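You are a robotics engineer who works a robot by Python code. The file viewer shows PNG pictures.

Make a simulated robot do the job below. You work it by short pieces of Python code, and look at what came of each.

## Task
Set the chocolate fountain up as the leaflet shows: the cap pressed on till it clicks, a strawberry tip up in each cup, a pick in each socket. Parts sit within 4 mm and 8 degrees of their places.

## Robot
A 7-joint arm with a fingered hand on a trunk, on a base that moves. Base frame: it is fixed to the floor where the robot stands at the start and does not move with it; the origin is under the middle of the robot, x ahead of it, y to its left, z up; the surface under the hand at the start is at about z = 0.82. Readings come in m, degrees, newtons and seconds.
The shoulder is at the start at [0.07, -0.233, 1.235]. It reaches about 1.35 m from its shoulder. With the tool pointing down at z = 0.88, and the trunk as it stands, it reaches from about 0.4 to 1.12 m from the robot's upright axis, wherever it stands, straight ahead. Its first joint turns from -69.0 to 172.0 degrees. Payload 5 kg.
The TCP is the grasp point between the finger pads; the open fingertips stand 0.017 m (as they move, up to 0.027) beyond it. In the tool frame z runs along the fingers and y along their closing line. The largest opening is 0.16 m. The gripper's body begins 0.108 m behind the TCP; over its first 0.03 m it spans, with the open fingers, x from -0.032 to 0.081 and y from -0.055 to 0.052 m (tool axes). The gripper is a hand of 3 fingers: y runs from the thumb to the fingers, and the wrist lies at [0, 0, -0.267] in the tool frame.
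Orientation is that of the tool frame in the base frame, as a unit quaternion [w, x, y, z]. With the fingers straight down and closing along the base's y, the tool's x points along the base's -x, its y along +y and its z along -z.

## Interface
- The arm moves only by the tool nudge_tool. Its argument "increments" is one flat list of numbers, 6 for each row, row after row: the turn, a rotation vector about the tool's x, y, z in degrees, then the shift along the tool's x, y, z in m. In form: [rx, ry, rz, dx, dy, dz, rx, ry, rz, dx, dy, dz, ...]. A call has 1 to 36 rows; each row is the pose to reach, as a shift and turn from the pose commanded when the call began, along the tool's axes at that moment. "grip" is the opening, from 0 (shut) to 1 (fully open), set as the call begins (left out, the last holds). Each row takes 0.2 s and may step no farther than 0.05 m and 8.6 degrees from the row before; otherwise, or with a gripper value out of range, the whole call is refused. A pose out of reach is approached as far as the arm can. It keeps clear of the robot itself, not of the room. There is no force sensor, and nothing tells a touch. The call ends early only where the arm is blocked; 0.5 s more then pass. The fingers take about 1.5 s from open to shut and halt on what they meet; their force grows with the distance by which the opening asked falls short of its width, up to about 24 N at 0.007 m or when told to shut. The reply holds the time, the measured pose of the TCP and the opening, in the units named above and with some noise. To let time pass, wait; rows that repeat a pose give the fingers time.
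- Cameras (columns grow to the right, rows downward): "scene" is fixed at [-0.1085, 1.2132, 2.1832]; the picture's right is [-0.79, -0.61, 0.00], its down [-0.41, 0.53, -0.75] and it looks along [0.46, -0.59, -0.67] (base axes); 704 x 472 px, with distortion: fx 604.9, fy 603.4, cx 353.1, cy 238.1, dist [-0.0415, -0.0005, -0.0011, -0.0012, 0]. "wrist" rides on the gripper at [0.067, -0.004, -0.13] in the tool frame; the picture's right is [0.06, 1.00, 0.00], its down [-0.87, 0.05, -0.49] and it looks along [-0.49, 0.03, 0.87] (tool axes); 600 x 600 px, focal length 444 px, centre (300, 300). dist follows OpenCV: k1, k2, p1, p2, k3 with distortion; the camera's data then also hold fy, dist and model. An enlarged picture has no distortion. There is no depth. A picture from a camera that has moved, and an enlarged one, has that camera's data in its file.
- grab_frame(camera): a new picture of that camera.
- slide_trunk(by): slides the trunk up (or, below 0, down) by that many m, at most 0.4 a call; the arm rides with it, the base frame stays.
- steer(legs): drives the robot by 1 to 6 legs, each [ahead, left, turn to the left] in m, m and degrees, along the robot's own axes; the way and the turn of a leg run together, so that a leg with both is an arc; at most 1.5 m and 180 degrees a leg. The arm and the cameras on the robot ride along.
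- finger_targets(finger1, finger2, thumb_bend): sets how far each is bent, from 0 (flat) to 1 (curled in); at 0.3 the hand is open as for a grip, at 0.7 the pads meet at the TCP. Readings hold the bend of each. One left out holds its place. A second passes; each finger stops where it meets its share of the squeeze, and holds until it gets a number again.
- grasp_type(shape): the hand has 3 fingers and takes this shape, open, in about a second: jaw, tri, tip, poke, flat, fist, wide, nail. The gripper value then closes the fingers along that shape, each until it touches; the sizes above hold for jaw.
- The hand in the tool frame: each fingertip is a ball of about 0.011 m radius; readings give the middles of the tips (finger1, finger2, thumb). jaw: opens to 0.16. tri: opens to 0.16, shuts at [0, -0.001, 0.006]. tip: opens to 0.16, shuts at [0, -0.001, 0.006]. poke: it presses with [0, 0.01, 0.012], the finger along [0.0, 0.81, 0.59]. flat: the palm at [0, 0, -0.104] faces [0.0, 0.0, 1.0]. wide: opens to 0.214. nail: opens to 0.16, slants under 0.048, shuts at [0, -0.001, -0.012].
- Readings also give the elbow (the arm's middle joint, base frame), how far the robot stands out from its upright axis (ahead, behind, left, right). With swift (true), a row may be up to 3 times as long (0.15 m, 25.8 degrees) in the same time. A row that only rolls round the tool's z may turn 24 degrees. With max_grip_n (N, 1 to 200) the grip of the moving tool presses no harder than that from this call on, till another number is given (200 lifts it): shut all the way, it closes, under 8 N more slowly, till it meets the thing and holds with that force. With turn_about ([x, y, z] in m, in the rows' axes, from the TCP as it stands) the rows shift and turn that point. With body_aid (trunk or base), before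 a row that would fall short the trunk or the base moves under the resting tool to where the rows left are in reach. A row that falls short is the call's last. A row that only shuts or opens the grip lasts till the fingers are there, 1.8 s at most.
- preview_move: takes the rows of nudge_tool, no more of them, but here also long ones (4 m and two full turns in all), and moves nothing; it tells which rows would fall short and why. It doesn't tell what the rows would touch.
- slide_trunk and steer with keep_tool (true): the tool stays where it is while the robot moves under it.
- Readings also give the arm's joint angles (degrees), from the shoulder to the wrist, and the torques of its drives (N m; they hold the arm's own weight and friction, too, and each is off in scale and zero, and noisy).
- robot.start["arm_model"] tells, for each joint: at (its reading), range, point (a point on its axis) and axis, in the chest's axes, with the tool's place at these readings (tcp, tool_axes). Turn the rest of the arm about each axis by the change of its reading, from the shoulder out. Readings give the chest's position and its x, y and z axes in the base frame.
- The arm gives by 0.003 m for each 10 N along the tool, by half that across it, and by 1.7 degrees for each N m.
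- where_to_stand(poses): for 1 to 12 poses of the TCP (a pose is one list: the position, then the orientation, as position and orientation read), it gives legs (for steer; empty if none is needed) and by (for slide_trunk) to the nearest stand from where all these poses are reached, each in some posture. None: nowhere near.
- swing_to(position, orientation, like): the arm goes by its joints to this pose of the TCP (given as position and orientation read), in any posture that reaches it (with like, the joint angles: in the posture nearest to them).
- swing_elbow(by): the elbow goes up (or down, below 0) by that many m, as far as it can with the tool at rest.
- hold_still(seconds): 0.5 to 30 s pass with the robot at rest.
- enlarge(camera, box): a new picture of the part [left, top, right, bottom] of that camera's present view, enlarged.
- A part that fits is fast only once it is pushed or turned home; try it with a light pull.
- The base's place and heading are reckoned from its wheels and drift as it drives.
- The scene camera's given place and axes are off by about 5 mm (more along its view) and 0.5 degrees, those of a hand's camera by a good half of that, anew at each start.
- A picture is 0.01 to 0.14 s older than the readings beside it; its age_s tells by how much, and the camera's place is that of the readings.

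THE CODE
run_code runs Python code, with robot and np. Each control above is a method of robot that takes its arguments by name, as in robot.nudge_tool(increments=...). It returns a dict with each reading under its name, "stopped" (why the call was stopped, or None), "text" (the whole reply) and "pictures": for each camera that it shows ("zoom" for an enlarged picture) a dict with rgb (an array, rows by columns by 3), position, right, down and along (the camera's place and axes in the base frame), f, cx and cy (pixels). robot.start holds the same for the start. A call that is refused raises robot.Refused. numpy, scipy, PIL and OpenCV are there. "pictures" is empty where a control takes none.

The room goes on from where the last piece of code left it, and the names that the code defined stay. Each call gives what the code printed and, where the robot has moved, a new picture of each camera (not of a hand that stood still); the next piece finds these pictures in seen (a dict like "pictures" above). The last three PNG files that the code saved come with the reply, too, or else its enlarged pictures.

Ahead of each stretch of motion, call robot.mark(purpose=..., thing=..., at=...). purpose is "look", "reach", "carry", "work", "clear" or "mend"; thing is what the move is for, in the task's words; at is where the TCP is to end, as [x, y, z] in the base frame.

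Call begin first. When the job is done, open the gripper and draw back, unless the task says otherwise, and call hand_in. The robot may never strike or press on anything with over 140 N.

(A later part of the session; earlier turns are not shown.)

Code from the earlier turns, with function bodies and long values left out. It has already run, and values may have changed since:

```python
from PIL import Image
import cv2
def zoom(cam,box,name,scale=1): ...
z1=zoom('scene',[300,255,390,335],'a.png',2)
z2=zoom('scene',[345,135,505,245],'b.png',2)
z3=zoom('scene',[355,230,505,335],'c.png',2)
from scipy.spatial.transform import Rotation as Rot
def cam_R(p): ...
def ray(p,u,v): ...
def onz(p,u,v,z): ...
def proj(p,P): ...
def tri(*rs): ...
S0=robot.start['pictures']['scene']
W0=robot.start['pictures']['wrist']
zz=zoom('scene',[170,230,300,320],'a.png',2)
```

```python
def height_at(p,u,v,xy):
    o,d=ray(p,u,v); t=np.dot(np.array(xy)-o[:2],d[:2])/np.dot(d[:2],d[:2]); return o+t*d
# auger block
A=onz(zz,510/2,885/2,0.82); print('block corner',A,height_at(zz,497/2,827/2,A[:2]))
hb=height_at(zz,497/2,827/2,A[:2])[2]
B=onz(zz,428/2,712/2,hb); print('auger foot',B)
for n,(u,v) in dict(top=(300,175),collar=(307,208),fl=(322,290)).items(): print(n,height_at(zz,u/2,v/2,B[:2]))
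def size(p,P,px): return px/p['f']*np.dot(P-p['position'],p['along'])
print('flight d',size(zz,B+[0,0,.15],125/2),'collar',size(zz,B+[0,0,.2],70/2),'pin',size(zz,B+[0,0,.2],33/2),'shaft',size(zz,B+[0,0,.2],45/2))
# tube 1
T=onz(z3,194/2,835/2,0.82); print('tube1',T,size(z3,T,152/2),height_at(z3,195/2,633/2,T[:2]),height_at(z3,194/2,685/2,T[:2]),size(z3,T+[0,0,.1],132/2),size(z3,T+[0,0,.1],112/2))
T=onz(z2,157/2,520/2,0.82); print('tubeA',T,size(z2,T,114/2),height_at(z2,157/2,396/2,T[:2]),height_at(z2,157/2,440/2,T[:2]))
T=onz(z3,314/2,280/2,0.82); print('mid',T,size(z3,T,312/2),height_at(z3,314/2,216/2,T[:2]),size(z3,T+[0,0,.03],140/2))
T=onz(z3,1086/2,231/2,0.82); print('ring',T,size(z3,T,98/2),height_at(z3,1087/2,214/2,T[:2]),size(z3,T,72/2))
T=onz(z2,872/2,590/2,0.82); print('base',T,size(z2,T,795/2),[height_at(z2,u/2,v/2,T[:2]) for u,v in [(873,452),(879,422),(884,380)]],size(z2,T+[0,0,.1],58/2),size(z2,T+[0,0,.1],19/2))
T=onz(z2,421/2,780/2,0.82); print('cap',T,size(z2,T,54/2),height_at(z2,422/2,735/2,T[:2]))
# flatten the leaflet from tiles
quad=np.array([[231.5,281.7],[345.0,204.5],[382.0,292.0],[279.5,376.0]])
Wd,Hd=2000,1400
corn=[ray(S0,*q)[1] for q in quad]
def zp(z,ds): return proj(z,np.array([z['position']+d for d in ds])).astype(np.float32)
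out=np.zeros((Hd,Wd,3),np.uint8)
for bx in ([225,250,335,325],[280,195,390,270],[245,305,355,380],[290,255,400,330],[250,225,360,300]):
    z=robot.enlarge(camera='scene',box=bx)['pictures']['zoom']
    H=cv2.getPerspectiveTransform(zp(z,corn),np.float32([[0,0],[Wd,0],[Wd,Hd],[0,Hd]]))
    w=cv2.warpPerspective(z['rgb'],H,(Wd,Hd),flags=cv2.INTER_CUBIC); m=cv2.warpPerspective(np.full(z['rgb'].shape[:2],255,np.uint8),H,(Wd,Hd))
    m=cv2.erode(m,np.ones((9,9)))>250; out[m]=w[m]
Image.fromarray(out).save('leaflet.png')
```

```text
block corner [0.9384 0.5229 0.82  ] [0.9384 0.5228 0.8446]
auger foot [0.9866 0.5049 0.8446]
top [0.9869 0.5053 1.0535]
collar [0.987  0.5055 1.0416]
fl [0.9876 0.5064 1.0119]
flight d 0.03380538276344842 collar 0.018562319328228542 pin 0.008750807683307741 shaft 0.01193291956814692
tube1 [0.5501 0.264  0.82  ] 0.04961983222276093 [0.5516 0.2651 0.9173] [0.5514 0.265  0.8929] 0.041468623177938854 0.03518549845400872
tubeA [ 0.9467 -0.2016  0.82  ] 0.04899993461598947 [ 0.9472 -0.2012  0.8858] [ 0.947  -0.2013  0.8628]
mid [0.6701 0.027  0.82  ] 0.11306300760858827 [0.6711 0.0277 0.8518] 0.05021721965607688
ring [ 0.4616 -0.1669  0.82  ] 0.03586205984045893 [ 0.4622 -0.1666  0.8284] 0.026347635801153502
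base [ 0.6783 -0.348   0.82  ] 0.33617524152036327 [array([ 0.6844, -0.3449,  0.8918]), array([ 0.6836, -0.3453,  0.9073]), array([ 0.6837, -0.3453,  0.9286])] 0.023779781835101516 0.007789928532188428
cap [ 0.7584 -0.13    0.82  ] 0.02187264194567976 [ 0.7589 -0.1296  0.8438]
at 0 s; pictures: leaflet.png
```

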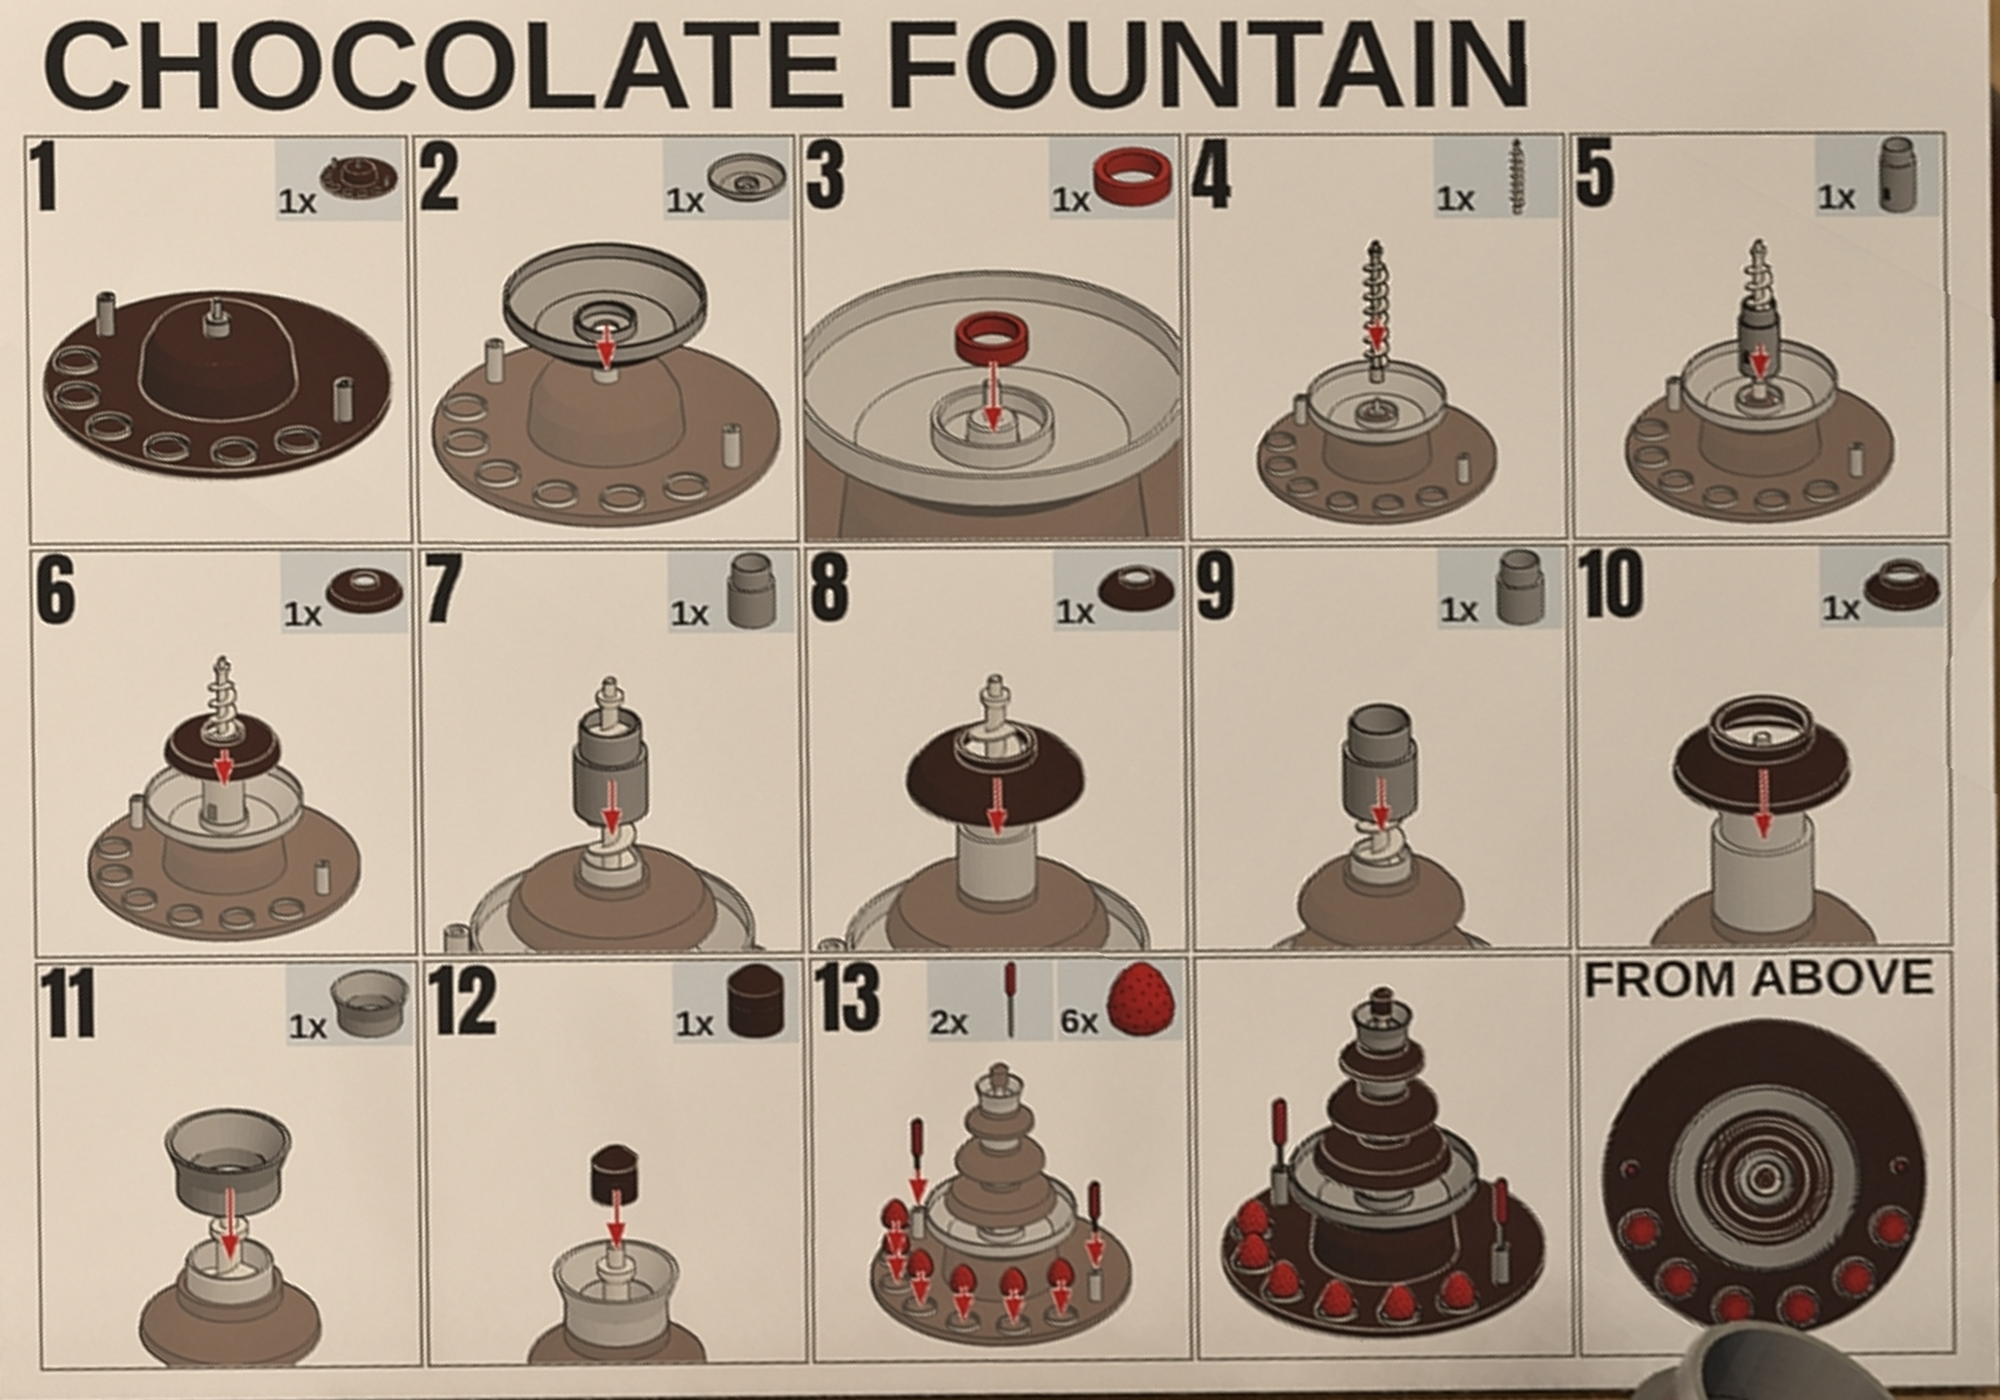

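```python
def q2R(q): return Rot.from_quat([q[1],q[2],q[3],q[0]]).as_matrix()
def R2q(R):
    x,y,z,w=Rot.from_matrix(R).as_quat(); return [float(w),float(x),float(y),float(z)]
RD=np.diag([-1.,1,-1])
def Rz(a): return Rot.from_euler('z',a,degrees=True).as_matrix()
def Ry(a): return Rot.from_euler('y',a,degrees=True).as_matrix()
def Rx(a): return Rot.from_euler('x',a,degrees=True).as_matrix()
def Rt(yaw,tilt=0): return Rz(yaw)@Ry(-tilt)@RD   # tilt>0: fingers point along heading yaw, camera underneath
def pose(p,R): return [float(a) for a in p]+R2q(R)
P=[pose([0.95,0.30,0.85],Rt(20)),pose([0.987,0.505,1.04],Rt(30)),pose([0.987,0.505,1.12],Rt(30)),pose([0.94,-0.49,0.84],Rt(-20)),pose([0.46,-0.167,0.83],Rt(0)),pose([0.53,0.43,0.93],Rt(40)),pose([0.68,-0.345,1.25],Rt(0)),pose([0.68,-0.345,1.25],Rt(-30,40)),pose([0.68,-0.345,0.98],Rt(-30,40)),pose([0.55,0.264,0.9],Rt(20,40)),pose([0.5,0.06,0.85],Rt(0))]
r=robot.where_to_stand(poses=P); print(r)
AM=robot.start['arm_model']
def fk(q):
    T=np.eye(4); pts=[]
    for i in range(7):
        a=np.array(AM['axis'][i]); a=a/np.linalg.norm(a); p=np.array(AM['point'][i])
        pts.append(T[:3,:3]@p+T[:3,3])
        R=Rot.from_rotvec(a*np.radians(q[i]-AM['at'][i])).as_matrix()
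        M=np.eye(4);M[:3,:3]=R;M[:3,3]=p-R@p; T=T@M
    return T[:3,:3]@np.array(AM['tcp'])+T[:3,3], T[:3,:3]@np.array(AM['tool_axes']).T, np.array(pts)
print(fk(AM['at']))
print(fk([0,0,0,0,0,0,0]))
```

```text
{'stopped': None, 'text': 'legs: [[0.225, 0.3, 0.0]]\nby: 0.3', 'legs': [[0.225, 0.3, 0.0]], 'by': 0.3, 'pictures': {}}
(array([ 0.5643, -0.551 , -0.0751]), array([[-1.    ,  0.0002,  0.004 ],
       [ 0.0001,  1.    , -0.0099],
       [-0.004 , -0.0099, -0.9999]]), array([[ 0.0669, -0.1386,  0.0015],
       [ 0.0669, -0.2265,  0.0019],
       [ 0.0786, -0.3565,  0.1085],
       [ 0.1433, -0.6561,  0.3576],
       [ 0.5311, -0.5045,  0.2686],
       [ 0.5632, -0.5483,  0.1916],
       [ 0.5634, -0.5489,  0.1366]]))
(array([ 0.0704, -0.234 , -1.3448]), array([[-0.0002,  1.    ,  0.0024],
       [ 1.    ,  0.0002, -0.0056],
       [-0.0056,  0.0024, -0.9999]]), array([[ 0.0669, -0.1386,  0.0015],
       [ 0.0669, -0.2265,  0.0019],
       [ 0.0674, -0.2274, -0.1666],
       [ 0.1061, -0.2295, -0.5597],
       [ 0.0695, -0.2319, -0.9839],
       [ 0.0698, -0.2325, -1.0781],
       [ 0.0699, -0.2327, -1.1331]]))
at 0 s; pictures: scene, wrist
```

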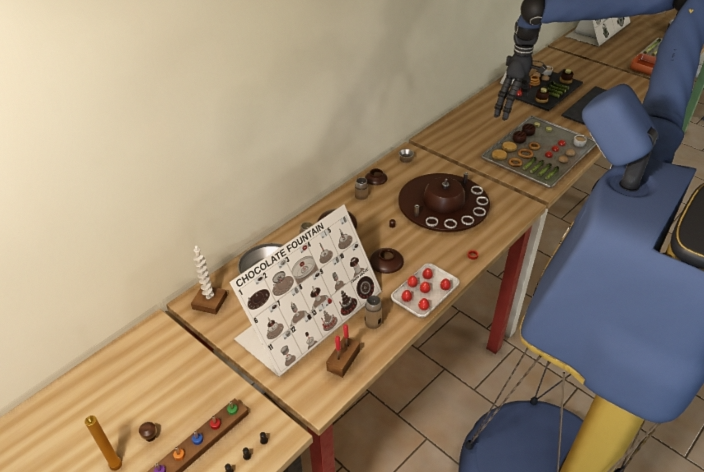

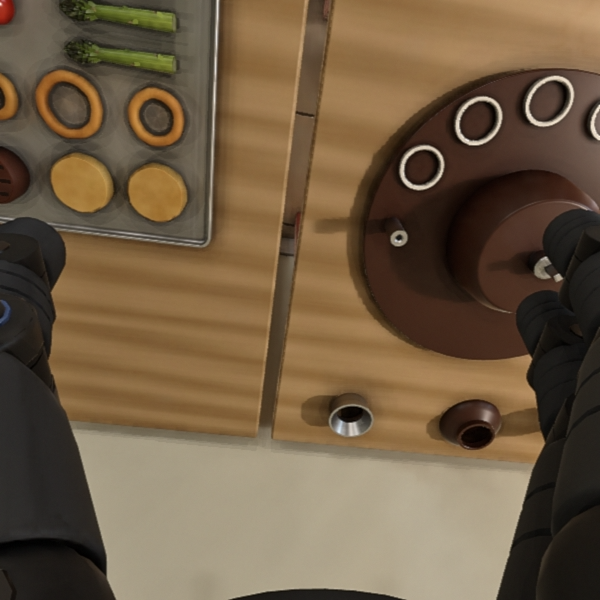

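```python
RNG=np.array(AM['range'])
AX=[np.array(a)/np.linalg.norm(a) for a in AM['axis']]; PT=[np.array(p) for p in AM['point']]
def fkJ(q):
    Rm=np.eye(3);t=np.zeros(3);ax=[];pts=[]
    for i in range(7):
        a=AX[i];p=PT[i]; ax.append(Rm@a);pts.append(Rm@p+t)
        R=cv2.Rodrigues(a*np.radians(q[i]-AM['at'][i]))[0]
        t=t+Rm@(p-R@p);Rm=Rm@R
    P=Rm@np.array(AM['tcp'])+t; Rr=Rm@np.array(AM['tool_axes']).T
    J=np.array([np.r_[np.cross(ax[i],P-pts[i]),ax[i]*0.3] for i in range(7)]).T
    return P,Rr,J,np.array(pts)
def ik(p,R,q0,it=80):
    q=np.array(q0,float); mid=RNG.mean(1); half=(RNG[:,1]-RNG[:,0])/2
    for k in range(it):
        P,Rr,J,pts=fkJ(q)
        e=np.r_[p-P,0.3*cv2.Rodrigues(R@Rr.T)[0].ravel()]
        Jp=J.T@np.linalg.inv(J@J.T+1e-4*np.eye(6))
        g=-((q-mid)/half)**3*0.15*(k<it-10)
        dq=Jp@e+(np.eye(7)-Jp@J)@g
        dq*=min(1,0.3/np.abs(dq).max()) if np.abs(dq).max()>0 else 1
        q=np.clip(q+np.degrees(dq),RNG[:,0]+2,RNG[:,1]-2)
    P,Rr,J,pts=fkJ(q)
    return q,np.linalg.norm(np.r_[p-P,0.3*cv2.Rodrigues(R@Rr.T)[0].ravel()]),pts
keys=dict(basin=([0.95,0.30,0.84],Rt(20)),auger=([0.987,0.505,1.04],Rt(30)),auger2=([0.987,0.505,1.15],Rt(30)),crown=([0.94,-0.49,0.84],Rt(-20)),ring=([0.46,-0.167,0.83],Rt(0)),pick=([0.53,0.43,0.93],Rt(40)),top=([0.68,-0.345,1.25],Rt(0)),topT=([0.68,-0.345,1.25],Rt(-30,40)),lowT=([0.68,-0.345,0.98],Rt(-30,40)),tube1=([0.55,0.264,0.9],Rt(20,40)),berry=([0.48,0.06,0.85],Rt(0)))
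for st in ([0,0.25,1.235],[0.08,0.25,1.235],[0.08,0.25,1.35],[0.1,0.3,1.3],[0.12,0.2,1.3]):
    print(st)
    for n,(p,R) in keys.items():
        q,e,pts=ik(np.array(p)-st,R,AM['at']); print('  ',n,np.round(q),round(e,4),(pts[3]+st).round(2))
```

```text
[0, 0.25, 1.235]
   basin [-64. 145.  55.  79. -58.  21.  52.] 0.4003 [ 0.51 -0.27  1.43]
   auger [-64. 145.  67.  72. -70.  28.  46.] 0.5672 [ 0.5  -0.27  1.44]
   auger2 [-63. 145.  68.  68. -76.  34.  43.] 0.5746 [ 0.5  -0.27  1.44]
   crown [-64. 145.   2.  48. -20.  56.  63.] 0.131 [ 0.5  -0.3   1.41]
   ring [-37. 124.  10. 138. -49.  -3.  61.] 0.0 [ 0.29 -0.44  1.47]
   pick [-64. 145.  76. 125. -67.  10.  78.] 0.2999 [ 0.5  -0.27  1.44]
   top [-17. 144.   5.  93. -65.  50.  26.] 0.0 [ 0.23 -0.3   1.67]
   topT [  1. 129.   9. 121. -61.  -1.  73.] 0.0 [ 0.1  -0.41  1.59]
   lowT [-21. 117.   6. 127. -51. -28.  74.] 0.0 [ 0.19 -0.47  1.47]
   tube1 [-64. 145.  63. 142. -79. -47. 116.] 0.2826 [ 0.5  -0.27  1.43]
   berry [-57. 145.  42. 141. -52.  -3.  94.] 0.0023 [ 0.48 -0.28  1.47]
[0.08, 0.25, 1.235]
   basin [-64. 145.  58.  89. -59.  17.  57.] 0.3383 [ 0.59 -0.27  1.43]
   auger [-64. 145.  71.  80. -72.  25.  52.] 0.5049 [ 0.58 -0.27  1.44]
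   auger2 [-62. 145.  71.  77. -76.  32.  49.] 0.5073 [ 0.58 -0.27  1.46]
   crown [-64. 140.  10.  61. -36.  44.  50.] 0.0106 [ 0.56 -0.33  1.4 ]
   ring [-30. 119.   2. 142. -51.  -9.  61.] 0.0501 [ 0.31 -0.47  1.46]
   pick [-64. 145.  78. 133. -66.   8.  89.] 0.3019 [ 0.58 -0.27  1.44]
   top [ -7. 141.   1. 103. -66.  47.  27.] 0.0 [ 0.23 -0.33  1.67]
   topT [ 14. 129.  -0. 129. -62.   0.  74.] 0.0 [ 0.1  -0.41  1.59]
   lowT [ -5. 114.  -9. 135. -53. -31.  74.] 0.0 [ 0.2  -0.49  1.46]
   tube1 [-64. 145.  27. 142. -82. -72. 170.] 0.5531 [ 0.58 -0.28  1.42]
   berry [-57. 145.  42. 142. -52.  -8. 102.] 0.1084 [ 0.56 -0.28  1.47]
[0.08, 0.25, 1.35]
   basin [-64. 145.  51.  90. -50.  12.  60.] 0.4017 [ 0.59 -0.27  1.54]
   auger [-64. 145.  65.  83. -64.  21.  55.] 0.5209 [ 0.58 -0.27  1.55]
   auger2 [-64. 145.  70.  80. -72.  25.  52.] 0.5052 [ 0.58 -0.27  1.55]
   crown [-64. 142.   5.  60. -21.  42.  60.] 0.1504 [ 0.56 -0.32  1.52]
   ring [-53. 120.   7. 139. -41. -20.  56.] 0.0 [ 0.4  -0.46  1.5 ]
   pick [-64. 145.  69. 134. -61.  -4.  89.] 0.3623 [ 0.58 -0.27  1.55]
   top [-11. 134.   1. 109. -62.  37.  33.] 0.0 [ 0.25 -0.38  1.73]
   topT [  8. 123.  -6. 134. -58. -13.  76.] 0.0 [ 0.14 -0.45  1.66]
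   lowT [-18. 102.  -4. 132. -50. -43.  65.] 0.0 [ 0.22 -0.53  1.45]
   tube1 [-64. 145.  29. 142.  48. -94.  -3.] 0.4521 [ 0.58 -0.28  1.53]
   berry [-64. 145.  35. 142. -46. -22.  97.] 0.1071 [ 0.58 -0.28  1.53]
[0.1, 0.3, 1.3]
   basin [-64. 145.  53.  92. -54.  14.  57.] 0.3163 [ 0.61 -0.22  1.49]
   auger [-64. 145.  68.  84. -68.  22.  52.] 0.4505 [ 0.6  -0.22  1.5 ]
   auger2 [-64. 145.  72.  81. -76.  27.  49.] 0.4431 [ 0.6  -0.22  1.5 ]
   crown [-64. 140.   4.  58. -25.  45.  55.] 0.0918 [ 0.57 -0.29  1.46]
   ring [-28. 109.  -8. 141. -52. -15.  49.] 0.0 [ 0.28 -0.46  1.45]
   pick [-64. 145.  72. 138. -63.  -0.  89.] 0.2878 [ 0.6  -0.22  1.5 ]
   top [ -6. 137.  -5. 105. -63.  42.  25.] 0.0 [ 0.24 -0.31  1.7 ]
   topT [ 20. 124. -13. 130. -59.  -6.  68.] 0.0 [ 0.1  -0.39  1.61]
   lowT [ 13. 106. -32. 132. -47. -36.  60.] 0.0 [ 0.17 -0.47  1.44]
   tube1 [-62. 136.  55. 142. -64. -71.  86.] 0.4412 [ 0.55 -0.29  1.49]
   berry [-61. 143.  30. 142. -46. -20.  92.] 0.0974 [ 0.59 -0.25  1.5 ]
[0.12, 0.2, 1.3]
   basin [-64. 145.  56.  94. -54.  12.  65.] 0.3896 [ 0.63 -0.32  1.5 ]
   auger [-64. 145.  70.  86. -67.  21.  60.] 0.5326 [ 0.62 -0.32  1.5 ]
   auger2 [-64. 145.  74.  83. -74.  27.  57.] 0.5238 [ 0.62 -0.32  1.51]
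   crown [-64. 137.  14.  72. -36.  34.  53.] 0.013 [ 0.58 -0.4   1.46]
   ring [-50. 123.   9. 142. -45. -23.  67.] 0.0891 [ 0.45 -0.49  1.48]
   pick [-64. 145.  75. 136. -63.  -1.  98.] 0.3901 [ 0.62 -0.32  1.51]
   top [ -4. 136.   3. 115. -64.  40.  37.] 0.0 [ 0.25 -0.41  1.71]
   topT [ 12. 128.  -1. 140. -61.  -6.  83.] 0.0 [ 0.15 -0.46  1.65]
   lowT [-18. 114.  -4. 141. -51. -42.  81.] 0.0 [ 0.29 -0.54  1.51]
   tube1 [ -64.  145.   37.  142.   48. -107.   -1.] 0.5264 [ 0.62 -0.33  1.49]
   berry [-64. 145.  46. 142. -56. -18. 111.] 0.1892 [ 0.63 -0.33  1.49]
at 0 s; pictures: none, as the robot has not moved
```

```python
rng=np.random.default_rng(0)
def allik(p,R,n=25):
    sols=[]
    for k in range(n):
        q,e,pts=ik(p,R,rng.uniform(RNG[:,0],RNG[:,1]),60)
        if e<1e-3:
            m=np.min(np.minimum(q-RNG[:,0],RNG[:,1]-q))
            if not any(np.abs(q-s[0]).max()<25 for s in sols): sols.append((q,m,pts[3]))
    return sorted(sols,key=lambda s:-s[1])
import time
t=time.time()
for st in ([0.08,0.25,1.35],):
    print(st)
    for n,(p,R) in keys.items():
        for q,m,el in allik(np.array(p)-st,R): print('  ',n,np.round(q),round(m),(el+st).round(2))
print(time.time()-t)
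```

```text
[0.08, 0.25, 1.35]
   basin [  89.    9. -108.   69.  -72.    5.   42.] 12 [ 0.71 -0.03  1.33]
   auger [ 105.  -17. -124.   46.  -71.   37.   35.] 6 [0.66 0.21 1.47]
   auger2 [ 113.  -18. -127.   45.  -73.   47.   33.] 5 [0.64 0.23 1.54]
   crown [ 94.  19. 132.  50.  57.  30. 124.] 15 [ 0.67 -0.19  1.37]
   crown [  42.   25.   18.   58.   19. -107. -118.] 8 [ 0.51 -0.22  1.  ]
   crown [ 78.  49. -88.  39. -80.   1.  10.] 4 [ 0.54 -0.38  1.27]
   ring [ 53.  81. -79. 139. -77. -22.  55.] 5 [ 0.25 -0.53  1.29]
   ring [101. -10. 132. 139.  54. -21.  62.] 5 [0.7  0.09 1.43]
   ring [-53. 120.   7. 139. -41. -20.  56.] 5 [ 0.4  -0.46  1.5 ]
   pick [ 103.   -2. -110.  121.  -66.    1.   81.] 18 [0.7  0.08 1.46]
   top [137.  -6. 114. 110.  57.  38.  76.] 17 [0.54 0.06 1.75]
   top [-11. 134.   1. 109. -62.  37.  33.] 13 [ 0.25 -0.38  1.73]
   topT [  8. 124.  -6. 134. -58. -13.  76.] 10 [ 0.14 -0.45  1.66]
   topT [133. -16. 107. 134.  58. -13.  90.] 7 [0.55 0.14 1.72]
   lowT [ 67.  90. -80. 131. -63. -45.  62.] 13 [ 0.18 -0.54  1.35]
   lowT [ 34.  90. -46. 131. -63. -45.  62.] 13 [ 0.18 -0.54  1.35]
   lowT [-12.  93.  -3. 132. -60. -44.  63.] 12 [ 0.19 -0.54  1.37]
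   lowT [107.  -8. 120. 132.  57. -44.  93.] 12 [0.69 0.07 1.5 ]
   lowT [   4.   11.   27.  132.   26. -102. -109.] 12 [ 0.22 -0.11  0.81]
   lowT [  -3.   35.    8.  131.   67. -105. -118.] 10 [ 0.16 -0.3   0.89]
25.979275226593018
at 0 s; pictures: none, as the robot has not moved
```

```python
seeds=[AM['at'],[90,10,-108,70,-70,5,42],[60,60,-80,100,-65,-10,50],[110,30,-110,110,-65,20,50]]
def best(p,R):
    b=(None,-1,None)
    for s in seeds:
        q,e,pts=ik(p,R,s,50)
        if e<1.5e-3:
            m=np.min(np.minimum(q-RNG[:,0],RNG[:,1]-q))
            if m>b[1]: b=(q,m,pts[3])
    return b
print(list(keys))
t=time.time()
for st in ([0.08,0.2,1.45],[0.08,0.3,1.45],[0.08,0.3,1.53],[0.15,0.3,1.53],[0.15,0.2,1.53],[0.08,0.4,1.45],[0.15,0.4,1.53]):
    print(st,[round(best(np.array(p)-st,R)[1]) for n,(p,R) in keys.items()],round(time.time()-t))
```

```text
['basin', 'auger', 'auger2', 'crown', 'ring', 'pick', 'top', 'topT', 'lowT', 'tube1', 'berry']
[0.08, 0.2, 1.45] [12, -1, -1, 14, 11, 16, 18, 5, 15, 9, 9] 3
[0.08, 0.3, 1.45] [13, 9, 9, 20, 16, 16, 19, 13, 21, 4, 8] 6
[0.08, 0.3, 1.53] [14, 9, 9, 2, 23, 15, 23, 14, 26, 12, 14] 10
[0.15, 0.3, 1.53] [15, 12, 12, 20, 18, 14, 25, 7, 20, 9, 11] 13
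[0.15, 0.2, 1.53] [14, 7, 8, 19, 14, 13, 20, -1, 14, 14, 12] 16
[0.08, 0.4, 1.45] [14, 11, 10, -1, 22, 16, 19, 22, 29, 2, 10] 19
[0.15, 0.4, 1.53] [16, 13, 13, -1, 25, 14, 25, 17, 28, 7, 12] 23
at 0 s; pictures: none, as the robot has not moved
```

```python
def ony(p,u,v,y):
    o,d=ray(p,u,v); return o+d*(y-o[1])/d[1]
pts={'headfront':ony(S0,584,112,0.03),'headtop':ony(S0,620,85,-0.05),'headlow':ony(S0,610,166,0.06),'chestFR':ony(S0,598,178,-0.12),'chestF':ony(S0,560,255,0.0),'chestFL':ony(S0,522,340,0.15)}
for k,v in pts.items(): print(k,v)
for sh in ([0.08,0.3,0.22],[0.1,0.3,0.26],[0.08,0.33,0.15],[0.08,0.33,0.28]):
    print(sh,proj(S0,np.array(list(pts.values()))+sh).round().tolist())
print(proj(S0,[[0.68,-0.345,0.9],[0.68,-0.345,1.15]]))
for st in ([0.08,0.33,1.40],[0.1,0.3,1.48],[0.05,0.35,1.45],[0.1,0.28,1.4]):
    print(st,[round(best(np.array(p)-st,R)[1]) for n,(p,R) in keys.items()])
```

```text
headfront [0.1913 0.03   1.5407]
headtop [ 0.1539 -0.05    1.583 ]
headlow [0.1007 0.06   1.458 ]
chestFR [ 0.1515 -0.12    1.3007]
chestF [0.1579 0.     1.1228]
chestFL [0.1523 0.15   0.9303]
[0.08, 0.3, 0.22] [[501.0, 51.0], [548.0, 16.0], [534.0, 121.0], [534.0, 144.0], [490.0, 240.0], [445.0, 345.0]]
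[0.1, 0.3, 0.26] [[493.0, 24.0], [541.0, -11.0], [528.0, 95.0], [529.0, 124.0], [484.0, 222.0], [439.0, 329.0]]
[0.08, 0.33, 0.15] [[486.0, 97.0], [532.0, 62.0], [518.0, 165.0], [521.0, 180.0], [478.0, 272.0], [435.0, 374.0]]
[0.08, 0.33, 0.28] [[498.0, 20.0], [548.0, -16.0], [534.0, 94.0], [534.0, 124.0], [487.0, 226.0], [440.0, 336.0]]
[[446.3001 186.0573]
 [454.0468 124.6406]]
[0.08, 0.33, 1.4] [13, 10, 10, 12, 14, 17, 16, 16, 20, -1, 4]
[0.1, 0.3, 1.48] [14, 10, 10, 21, 17, 15, 21, 11, 21, 6, 10]
[0.05, 0.35, 1.45] [13, 9, 9, -1, 21, 16, 18, 20, 27, 5, 11]
[0.1, 0.28, 1.4] [13, 10, 10, 11, 9, 17, 16, 9, 15, -1, 2]
at 0 s; pictures: none, as the robot has not moved
```

```python
rs=[robot.grab_frame(camera='wrist') for i in range(4)]
for r in rs:
    p=r['pictures']['wrist']; print(list(r.keys()),p['position'],p['along'],p['right'])
robot.mark(purpose='reach',thing='basin',at=[0.95,0.30,0.85])
r=robot.steer(legs=[[0.10,0.30,0]]); print(r['text'])
r=robot.slide_trunk(by=0.25,keep_tool=True); print(r['text'])
```

```text
['stopped', 'text', 'taken', 'pictures'] [ 0.5041 -0.5684  1.279 ] [ 0.4899  0.03   -0.8713] [-0.0604  0.9982  0.0005]
['stopped', 'text', 'taken', 'pictures'] [ 0.5041 -0.5684  1.279 ] [ 0.4899  0.03   -0.8713] [-0.0604  0.9982  0.0005]
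['stopped', 'text', 'taken', 'pictures'] [ 0.5041 -0.5684  1.279 ] [ 0.4899  0.03   -0.8713] [-0.0604  0.9982  0.0005]
['stopped', 'text', 'taken', 'pictures'] [ 0.5041 -0.5684  1.279 ] [ 0.4899  0.03   -0.8713] [-0.0604  0.9982  0.0005]
time: 2.5
position: [0.6692, -0.2674, 1.1505]
orientation: [-0.001, 0.001, 1.0, 0.0]
width: 0.1599
shape: jaw
bend: [0.3, 0.3, 0.3]
fingertips: [[0.0155, 0.0898, 0.0059], [-0.015, 0.0903, 0.0057], [0.0008, -0.0917, 0.0055]]
joint angles: [-6.5, 129.3, 8.8, 115.1, -71.6, 34.7, 36.4]
joint torques: [15.79, 37.41, 17.9, -8.87, 0.28, -0.33, 0.18]
elbow: [0.246, -0.3665, 1.5858]
trunk travel left (down, up): [-0.625, 0.315]
robot x, y, heading: [0.0978, 0.2974, -0.1]
stands out: [0.632, 0.28, 0.28, 0.772]
chest position: [0.1042, 0.2903, 1.2345]
chest axes: [[1.0, -0.003, -0.0026], [0.003, 1.0, 0.0048], [0.0026, -0.0048, 1.0]]
time: 6.8
position: [0.6697, -0.269, 1.1503]
orientation: [-0.001, 0.001, 1.0, 0.0]
width: 0.1599
shape: jaw
bend: [0.3, 0.3, 0.3]
fingertips: [[0.0155, 0.0898, 0.0059], [-0.015, 0.0903, 0.0057], [0.0008, -0.0917, 0.0055]]
joint angles: [-25.8, 120.0, 7.1, 119.7, -58.2, 12.8, 42.2]
joint torques: [20.19, 37.9, 18.26, -3.04, 0.28, -0.17, 0.16]
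elbow: [0.3249, -0.4196, 1.7213]
trunk travel left (down, up): [-0.875, 0.065]
robot x, y, heading: [0.0977, 0.2971, -0.1]
stands out: [0.631, 0.28, 0.28, 0.828]
chest position: [0.105, 0.2874, 1.4837]
chest axes: [[1.0, -0.0032, -0.0029], [0.0033, 1.0, 0.0057], [0.0029, -0.0057, 1.0]]
at 7 s; pictures: scene, wrist
```

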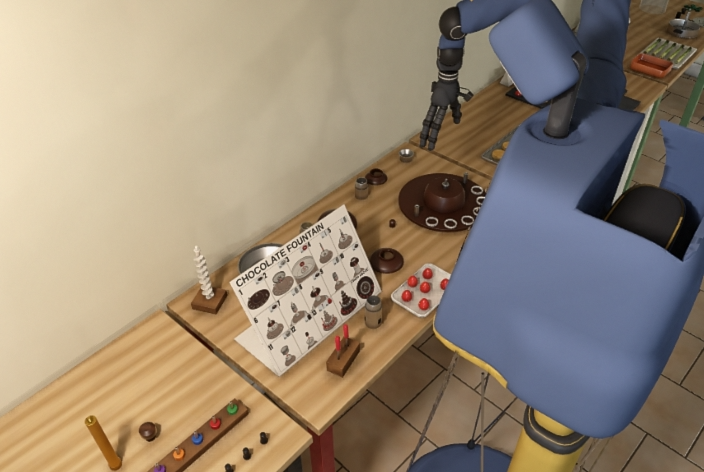

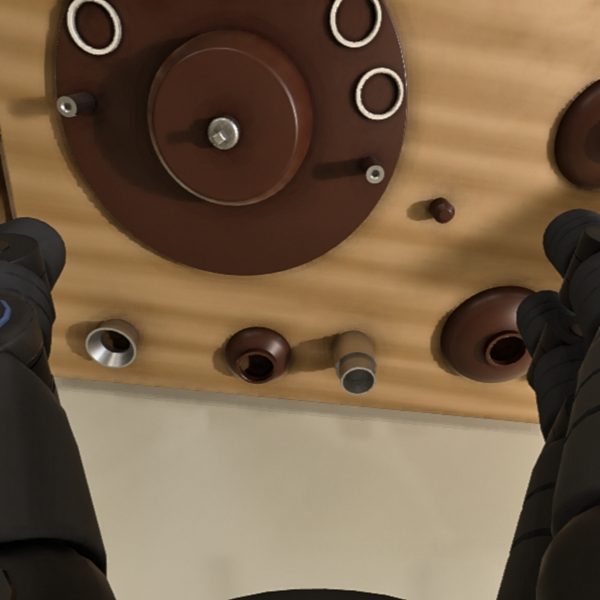

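```python
def stitch(cam='wrist',n=3,box=None):
    if box is None: box=[0,0,600,600]
    w=(box[2]-box[0])/n; h=(box[3]-box[1])/n
    base=robot.grab_frame(camera=cam)['pictures'][cam]
    s=600/w; f=base['f']*s; cx=(base['cx']-box[0])*s; cy=(base['cy']-box[1])*s
    W=int(round((box[2]-box[0])*s));H=int(round((box[3]-box[1])*s))
    out=np.zeros((H,W,3),np.uint8)
    for i in range(n):
        for j in range(n):
            b=[box[0]+i*w,box[1]+j*h,box[0]+(i+1)*w,box[1]+(j+1)*h]
            z=robot.enlarge(camera=cam,box=[float(x) for x in b])['pictures']['zoom']
            k=f/z['f']; M=np.array([[k,0,cx-k*z['cx']],[0,k,cy-k*z['cy']]])
            wv=cv2.warpAffine(z['rgb'],M,(W,H),flags=cv2.INTER_LINEAR,borderMode=cv2.BORDER_REPLICATE)
            x0,y0=int(round(i*w*s)),int(round(j*h*s)); x1,y1=int(round((i+1)*w*s)),int(round((j+1)*h*s))
            out[y0:y1,x0:x1]=wv[y0:y1,x0:x1]
    d={k:base[k] for k in ('position','right','down','along')}; d.update(f=f,cx=cx,cy=cy,rgb=out,cam=cam); return d
z=robot.enlarge(camera='wrist',box=[200,0,400,200])['pictures']['zoom']; print({a:b for a,b in z.items() if a!='rgb'})
V={}
V['w1']=stitch(); V['w1']['read']=r
Image.fromarray(V['w1']['rgb']).save('a.png')
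def onplane(p,u,v,P0,n):
    o,d=ray(p,u,v); return o+d*np.dot(np.array(P0)-o,n)/np.dot(d,n)
print(onplane(S0,231.5,281.7,[0.641,0.571,0.82],np.array([0.09,0.996,0])),onplane(S0,345,204.5,[0.603,0.148,0.82],np.array([0.09,0.996,0])))
CMD=[np.array(r['position']),q2R(r['orientation'])]
from scipy.spatial.transform import Slerp
def rows_for(wps,step=0.04,astep=7.0,start=None,ease=True):
    # wps: list of (p,R); straight pieces, rows relative to the commanded pose
    p0,R0=start or CMD; pp,Rp=p0,R0; rows=[]
    for w in wps:
        p,R=np.array(w[0],float),w[1]; st=w[2] if len(w)>2 else step
        rv=Rot.from_matrix(Rp.T@R).as_rotvec()
        n=max(1,int(np.ceil(max(np.linalg.norm(p-pp)/st,np.degrees(np.linalg.norm(rv))/astep)-1e-9)))
        for k in range(1,n+1):
            s=k/n; Rk=Rp@Rot.from_rotvec(rv*s).as_matrix(); pk=pp+(p-pp)*s
            rows.append(np.r_[np.degrees(Rot.from_matrix(R0.T@Rk).as_rotvec()),R0.T@(pk-p0)])
        pp,Rp=p,R
    return np.array(rows)
def prev(wps,**k):
    rows=rows_for(wps,**k); r=robot.preview_move(increments=[float(x) for x in rows.ravel()]); print(len(rows),r['text']); return r
r2=prev([([0.80,0.0,1.15],Rt(10)),([0.93,0.29,1.08],Rt(15)),([0.95,0.30,0.85],Rt(15))])
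```

```text
{'position': array([ 0.6042, -0.2733,  1.2804]), 'right': array([-0.0591,  0.9983,  0.0031]), 'down': array([0.8693, 0.0498, 0.4919]), 'along': array([ 0.4908,  0.0318, -0.8706]), 'f': 1333.1, 'cx': 300.0, 'cy': 900.0, 'age_s': 0.017}
[0.7869 0.5578 1.0836] [0.7556 0.1342 1.0816]
23 would fall short: row 12, 13, 14, 15, 16, 17, 18, 19, 20, 21, 22, 23 (row 12: joint 1, 2 at its end (1 is at the shoulder); short by 0.026 m and 1.0 degrees; another posture of the arm reaches the last pose; with body_aid the robot looks for a place from which the rows are in reach)
fingertips at the last pose, as now bent (base frame): [[0.912, 0.384, 0.846], [0.941, 0.392, 0.846], [0.973, 0.213, 0.847]]
at 7 s; pictures: scene, wrist, a.png
```

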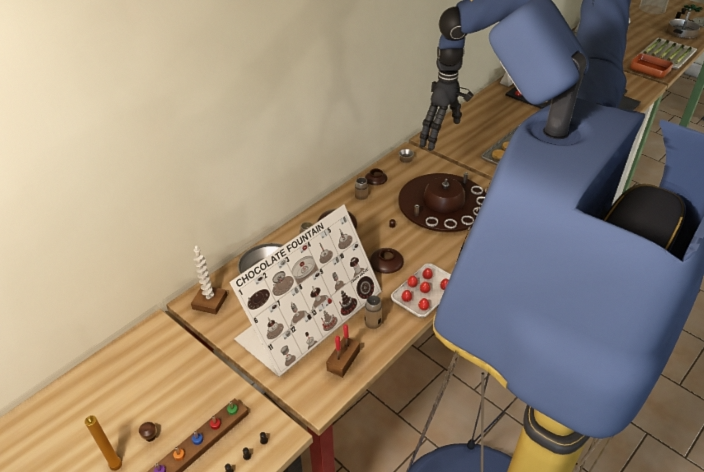

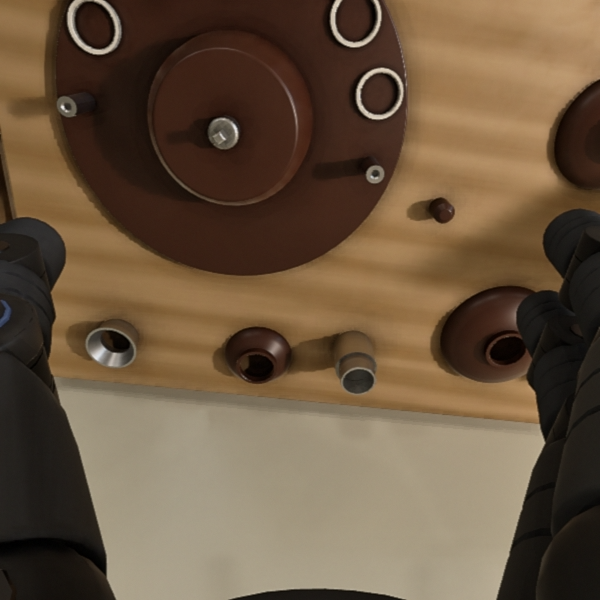

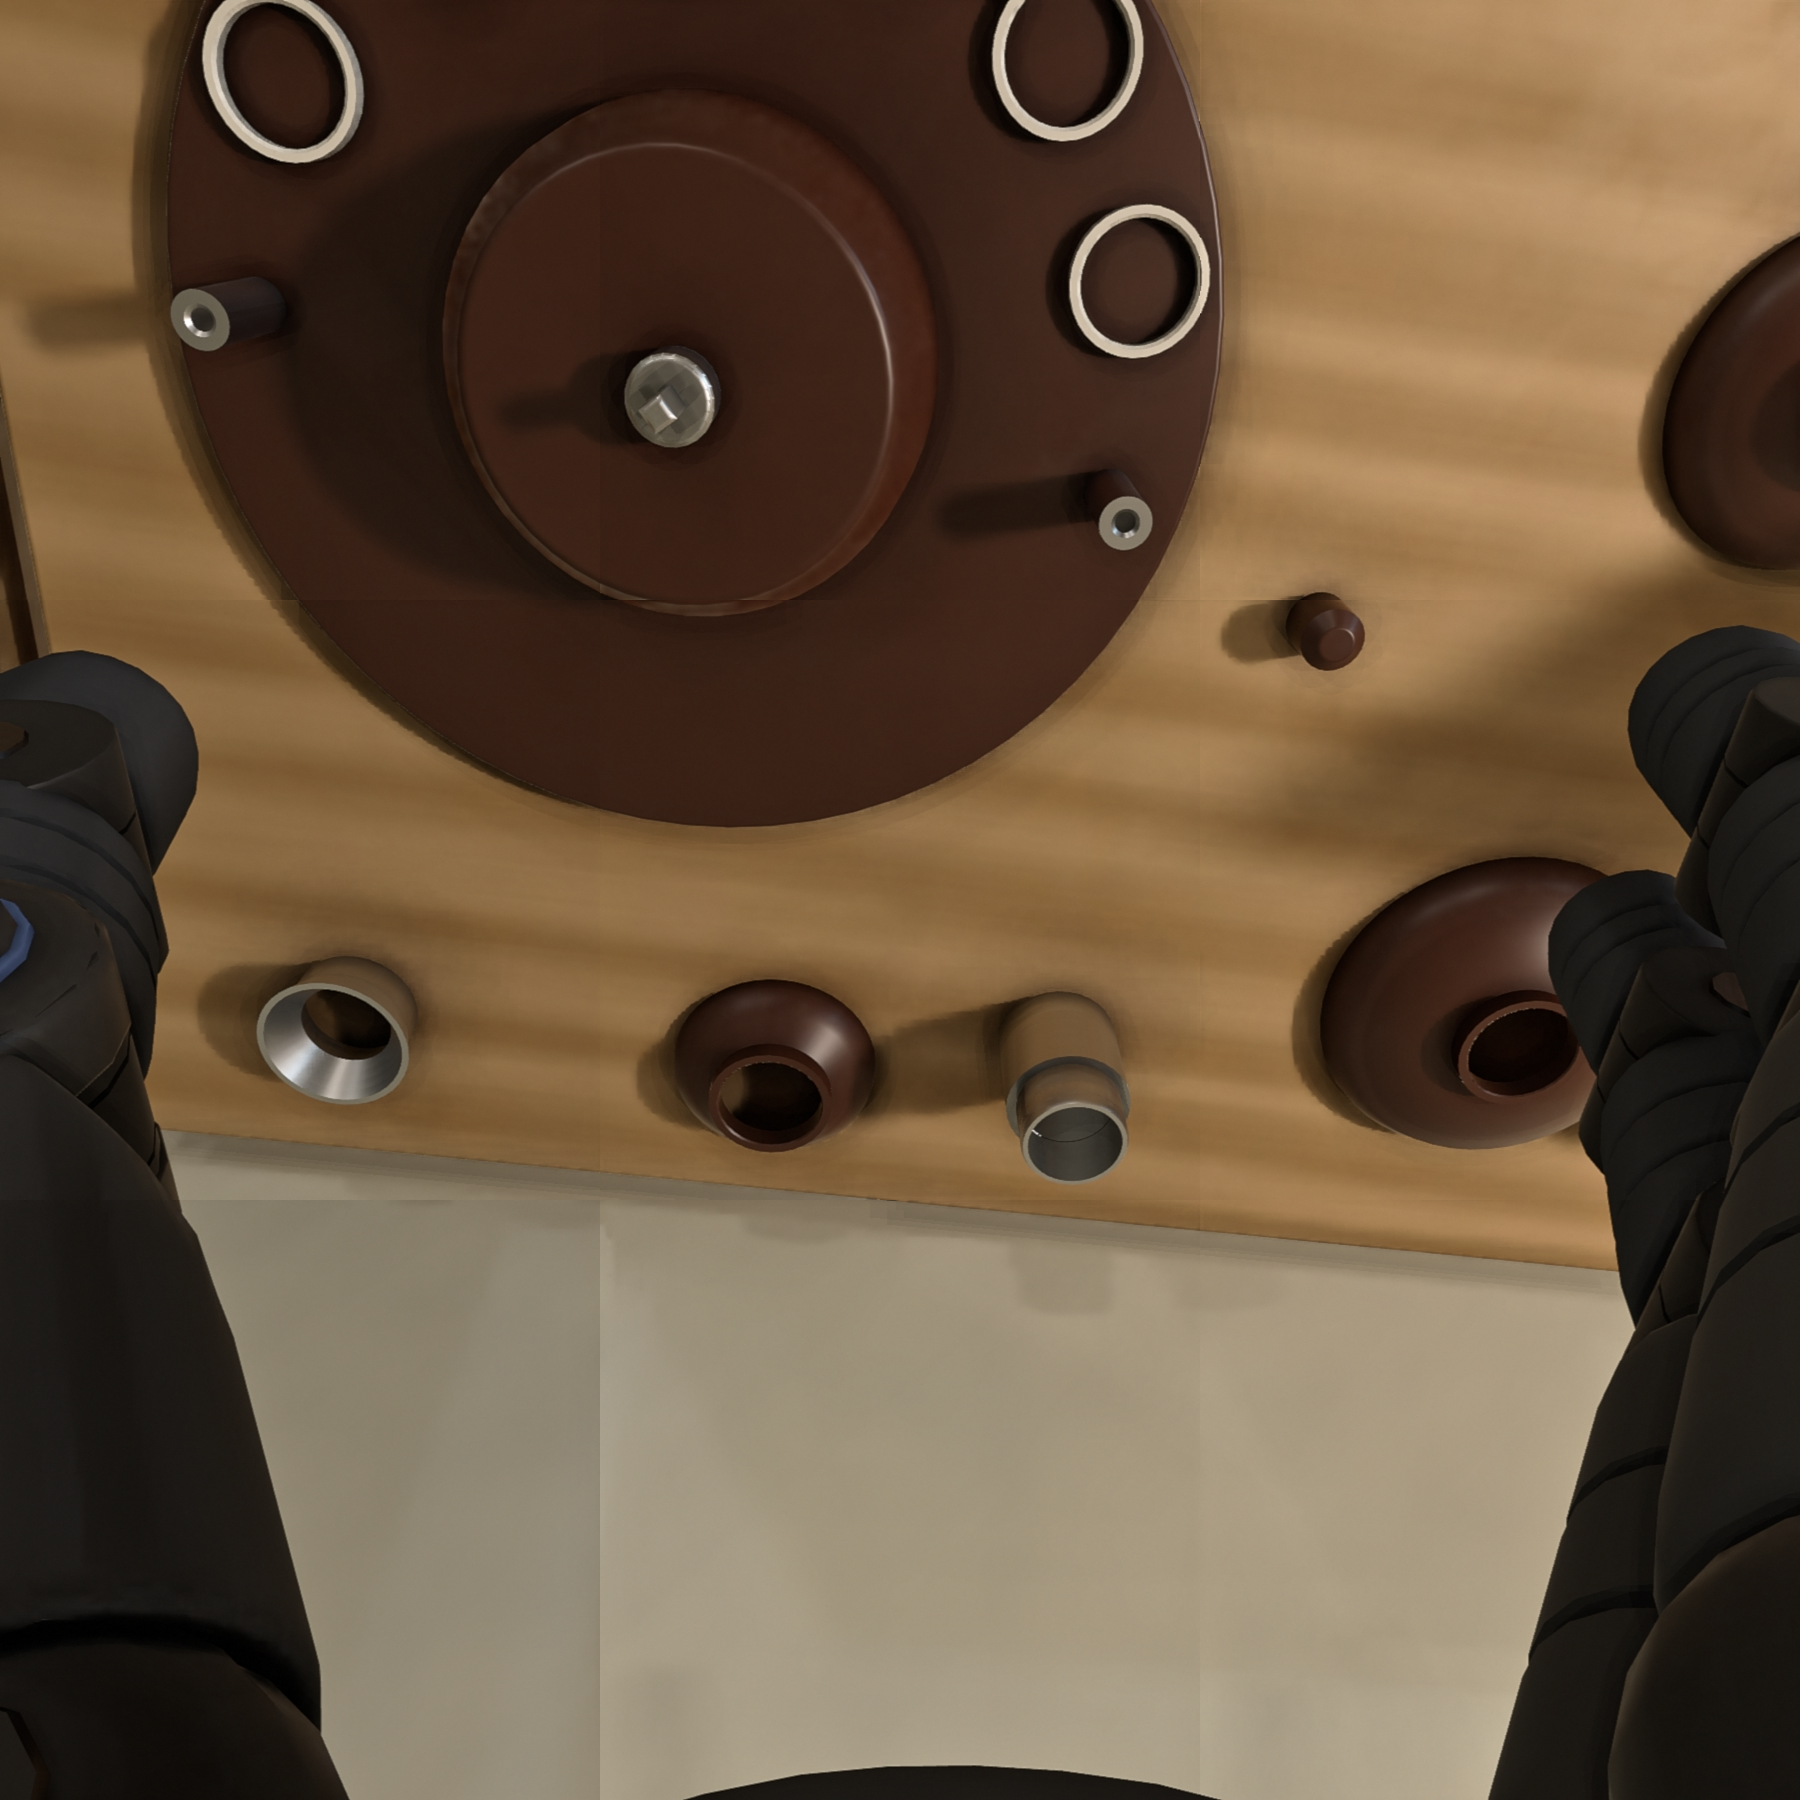

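```python
ST=r
def chest(): return np.array(ST['chest position']),np.array(ST['chest axes']).T
def ikw(p,R,q0):
    c,Rc=chest(); q,e,pts=ik(Rc.T@(np.array(p)-c),Rc.T@R,q0); return q,e,pts@Rc.T+c
def fkw(q):
    c,Rc=chest(); P,R,J,pts=fkJ(q); return Rc@P+c,Rc@R,pts@Rc.T+c
q0=np.array(ST['joint angles']); print(fkw(q0)[0])
for tgt,yaw in (([0.76,-0.06,1.19],15),([0.92,0.28,1.15],15)):
    q1,e,pts=ikw(tgt,Rt(yaw),[90,25,-100,100,-65,0,45]); print(q1.round(),e,pts[3])
    for s in np.linspace(0,1,9):
        P,R,pts=fkw(q0+(q1-q0)*s); print('  ',P,R[:,2],pts[3])
```

```text
[ 0.6675 -0.264   1.1557]
[ 112.   56. -112.  117.  -82.   10.   44.] 0.00037901884361124305 [ 0.4903 -0.3881  1.6012]
   [ 0.6675 -0.264   1.1557] [ 0.001 -0.003 -1.   ] [ 0.3274 -0.424   1.7241]
   [ 0.6259 -0.318   1.1537] [ 0.0394  0.0543 -0.9977] [ 0.2371 -0.4622  1.6821]
   [ 0.6011 -0.3191  1.1242] [ 0.064   0.1545 -0.9859] [ 0.1853 -0.4878  1.6103]
   [ 0.6038 -0.2776  1.0891] [ 0.0696  0.2661 -0.9614] [ 0.1801 -0.5003  1.5303]
   [ 0.6288 -0.2103  1.0676] [ 0.0487  0.3535 -0.9342] [ 0.2192 -0.4999  1.4649]
   [ 0.6635 -0.1374  1.0682] [ 0.0063  0.3844 -0.9231] [ 0.2899 -0.4872  1.4329]
   [ 0.6982 -0.0788  1.0899] [-0.0344  0.3371 -0.9408] [ 0.3731 -0.4634  1.4456]
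   [ 0.7302 -0.0501  1.1297] [-0.0422  0.2054 -0.9777] [ 0.4467 -0.4298  1.5045]
   [ 0.7601 -0.0597  1.19  ] [ 0.0004  0.0007 -1.    ] [ 0.4903 -0.3881  1.6012]
[ 106.   17. -113.   89.  -72.   16.   57.] 6.678685382510707e-17 [ 0.7001 -0.0716  1.6246]
   [ 0.6675 -0.264   1.1557] [ 0.001 -0.003 -1.   ] [ 0.3274 -0.424   1.7241]
   [ 0.6384 -0.3187  1.1204] [ 0.0615  0.1407 -0.9881] [ 0.2322 -0.4779  1.6361]
   [ 0.6378 -0.2931  1.0525] [ 0.0993  0.3223 -0.9414] [ 0.2004 -0.5007  1.5149]
   [ 0.6757 -0.1984  0.9925] [ 0.0892  0.4958 -0.8638] [ 0.2399 -0.4913  1.3976]
   [ 0.7337 -0.0616  0.9688] [ 0.0163  0.6103 -0.792 ] [ 0.3383 -0.4513  1.32  ]
   [0.7867 0.0821 0.9838] [-0.0951  0.6245 -0.7752] [ 0.4673 -0.3838  1.3063]
   [0.8258 0.1992 1.0221] [-0.1787  0.518  -0.8365] [ 0.5912 -0.2941  1.3629]
   [0.8641 0.2671 1.0732] [-0.1586  0.2983 -0.9412] [ 0.6763 -0.1879  1.4777]
   [0.92   0.2801 1.15  ] [-0. -0. -1.] [ 0.7001 -0.0716  1.6246]
at 7 s; pictures: none, as the robot has not moved
```

```python
robot.mark(purpose='reach',thing='basin',at=[0.95,0.30,0.85])
def show(r):
    global ST
    ST=r
    p=np.array(r['position']);R=q2R(r['orientation'])
    print('t',r['time'],'stopped',r['stopped'],'pos',p,'err mm',((p-CMD[0])*1000).round(1),'rot err',np.degrees(Rot.from_matrix(R@CMD[1].T).as_rotvec()).round(2),'w',r['width'],'bend',r['bend'],'q',r['joint angles'],'tq',r['joint torques'])
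def swing(p,R,like):
    r=robot.swing_to(position=[float(x) for x in p],orientation=R2q(R),like=[float(x) for x in like])
    CMD[0]=np.array(p,float);CMD[1]=R; show(r); return r
try:
    r=swing([0.76,-0.06,1.17],Rt(15),[100,50,-100,115,-75,10,44]); print(r['text'])
    V['w2']=stitch(); V['w2']['read']=r
    prev([([0.80,0.0,1.17],Rt(15)),([0.93,0.29,1.12],Rt(15)),([0.95,0.30,0.85],Rt(15))])
    Image.fromarray(V['w2']['rgb']).save('a.png')
except robot.Refused as e: print(e)
```

```text
t 18.5 stopped None pos [ 0.7603 -0.0607  1.17  ] err mm [ 0.3 -0.7  0. ] rot err [ 0.36 -0.07  0.06] w 0.1599 bend [0.3, 0.3, 0.3] q [112.5, 56.1, -113.7, 118.0, -79.9, 8.4, 44.8] tq [31.93, -10.9, 21.48, -1.56, 0.34, -0.21, 0.19]
time: 18.5
position: [0.7603, -0.0607, 1.17]
orientation: [0.001, -0.131, 0.991, 0.003]
width: 0.1599
shape: jaw
bend: [0.3, 0.3, 0.3]
fingertips: [[0.0155, 0.0898, 0.0059], [-0.015, 0.0903, 0.0057], [0.0008, -0.0917, 0.0055]]
joint angles: [112.5, 56.1, -113.7, 118.0, -79.9, 8.4, 44.8]
joint torques: [31.93, -10.9, 21.48, -1.56, 0.34, -0.21, 0.19]
elbow: [0.4873, -0.3847, 1.6018]
trunk travel left (down, up): [-0.875, 0.065]
robot x, y, heading: [0.0977, 0.2971, -0.1]
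stands out: [0.72, 0.28, 0.28, 0.781]
chest position: [0.107, 0.2876, 1.4846]
chest axes: [[1.0, -0.0032, -0.0039], [0.0033, 1.0, 0.0049], [0.0039, -0.0049, 1.0]]
18 every row is in reach
fingertips at the last pose, as now bent (base frame): [[0.912, 0.383, 0.844], [0.941, 0.391, 0.844], [0.974, 0.211, 0.845]]
at 19 s; pictures: scene, wrist, a.png
```

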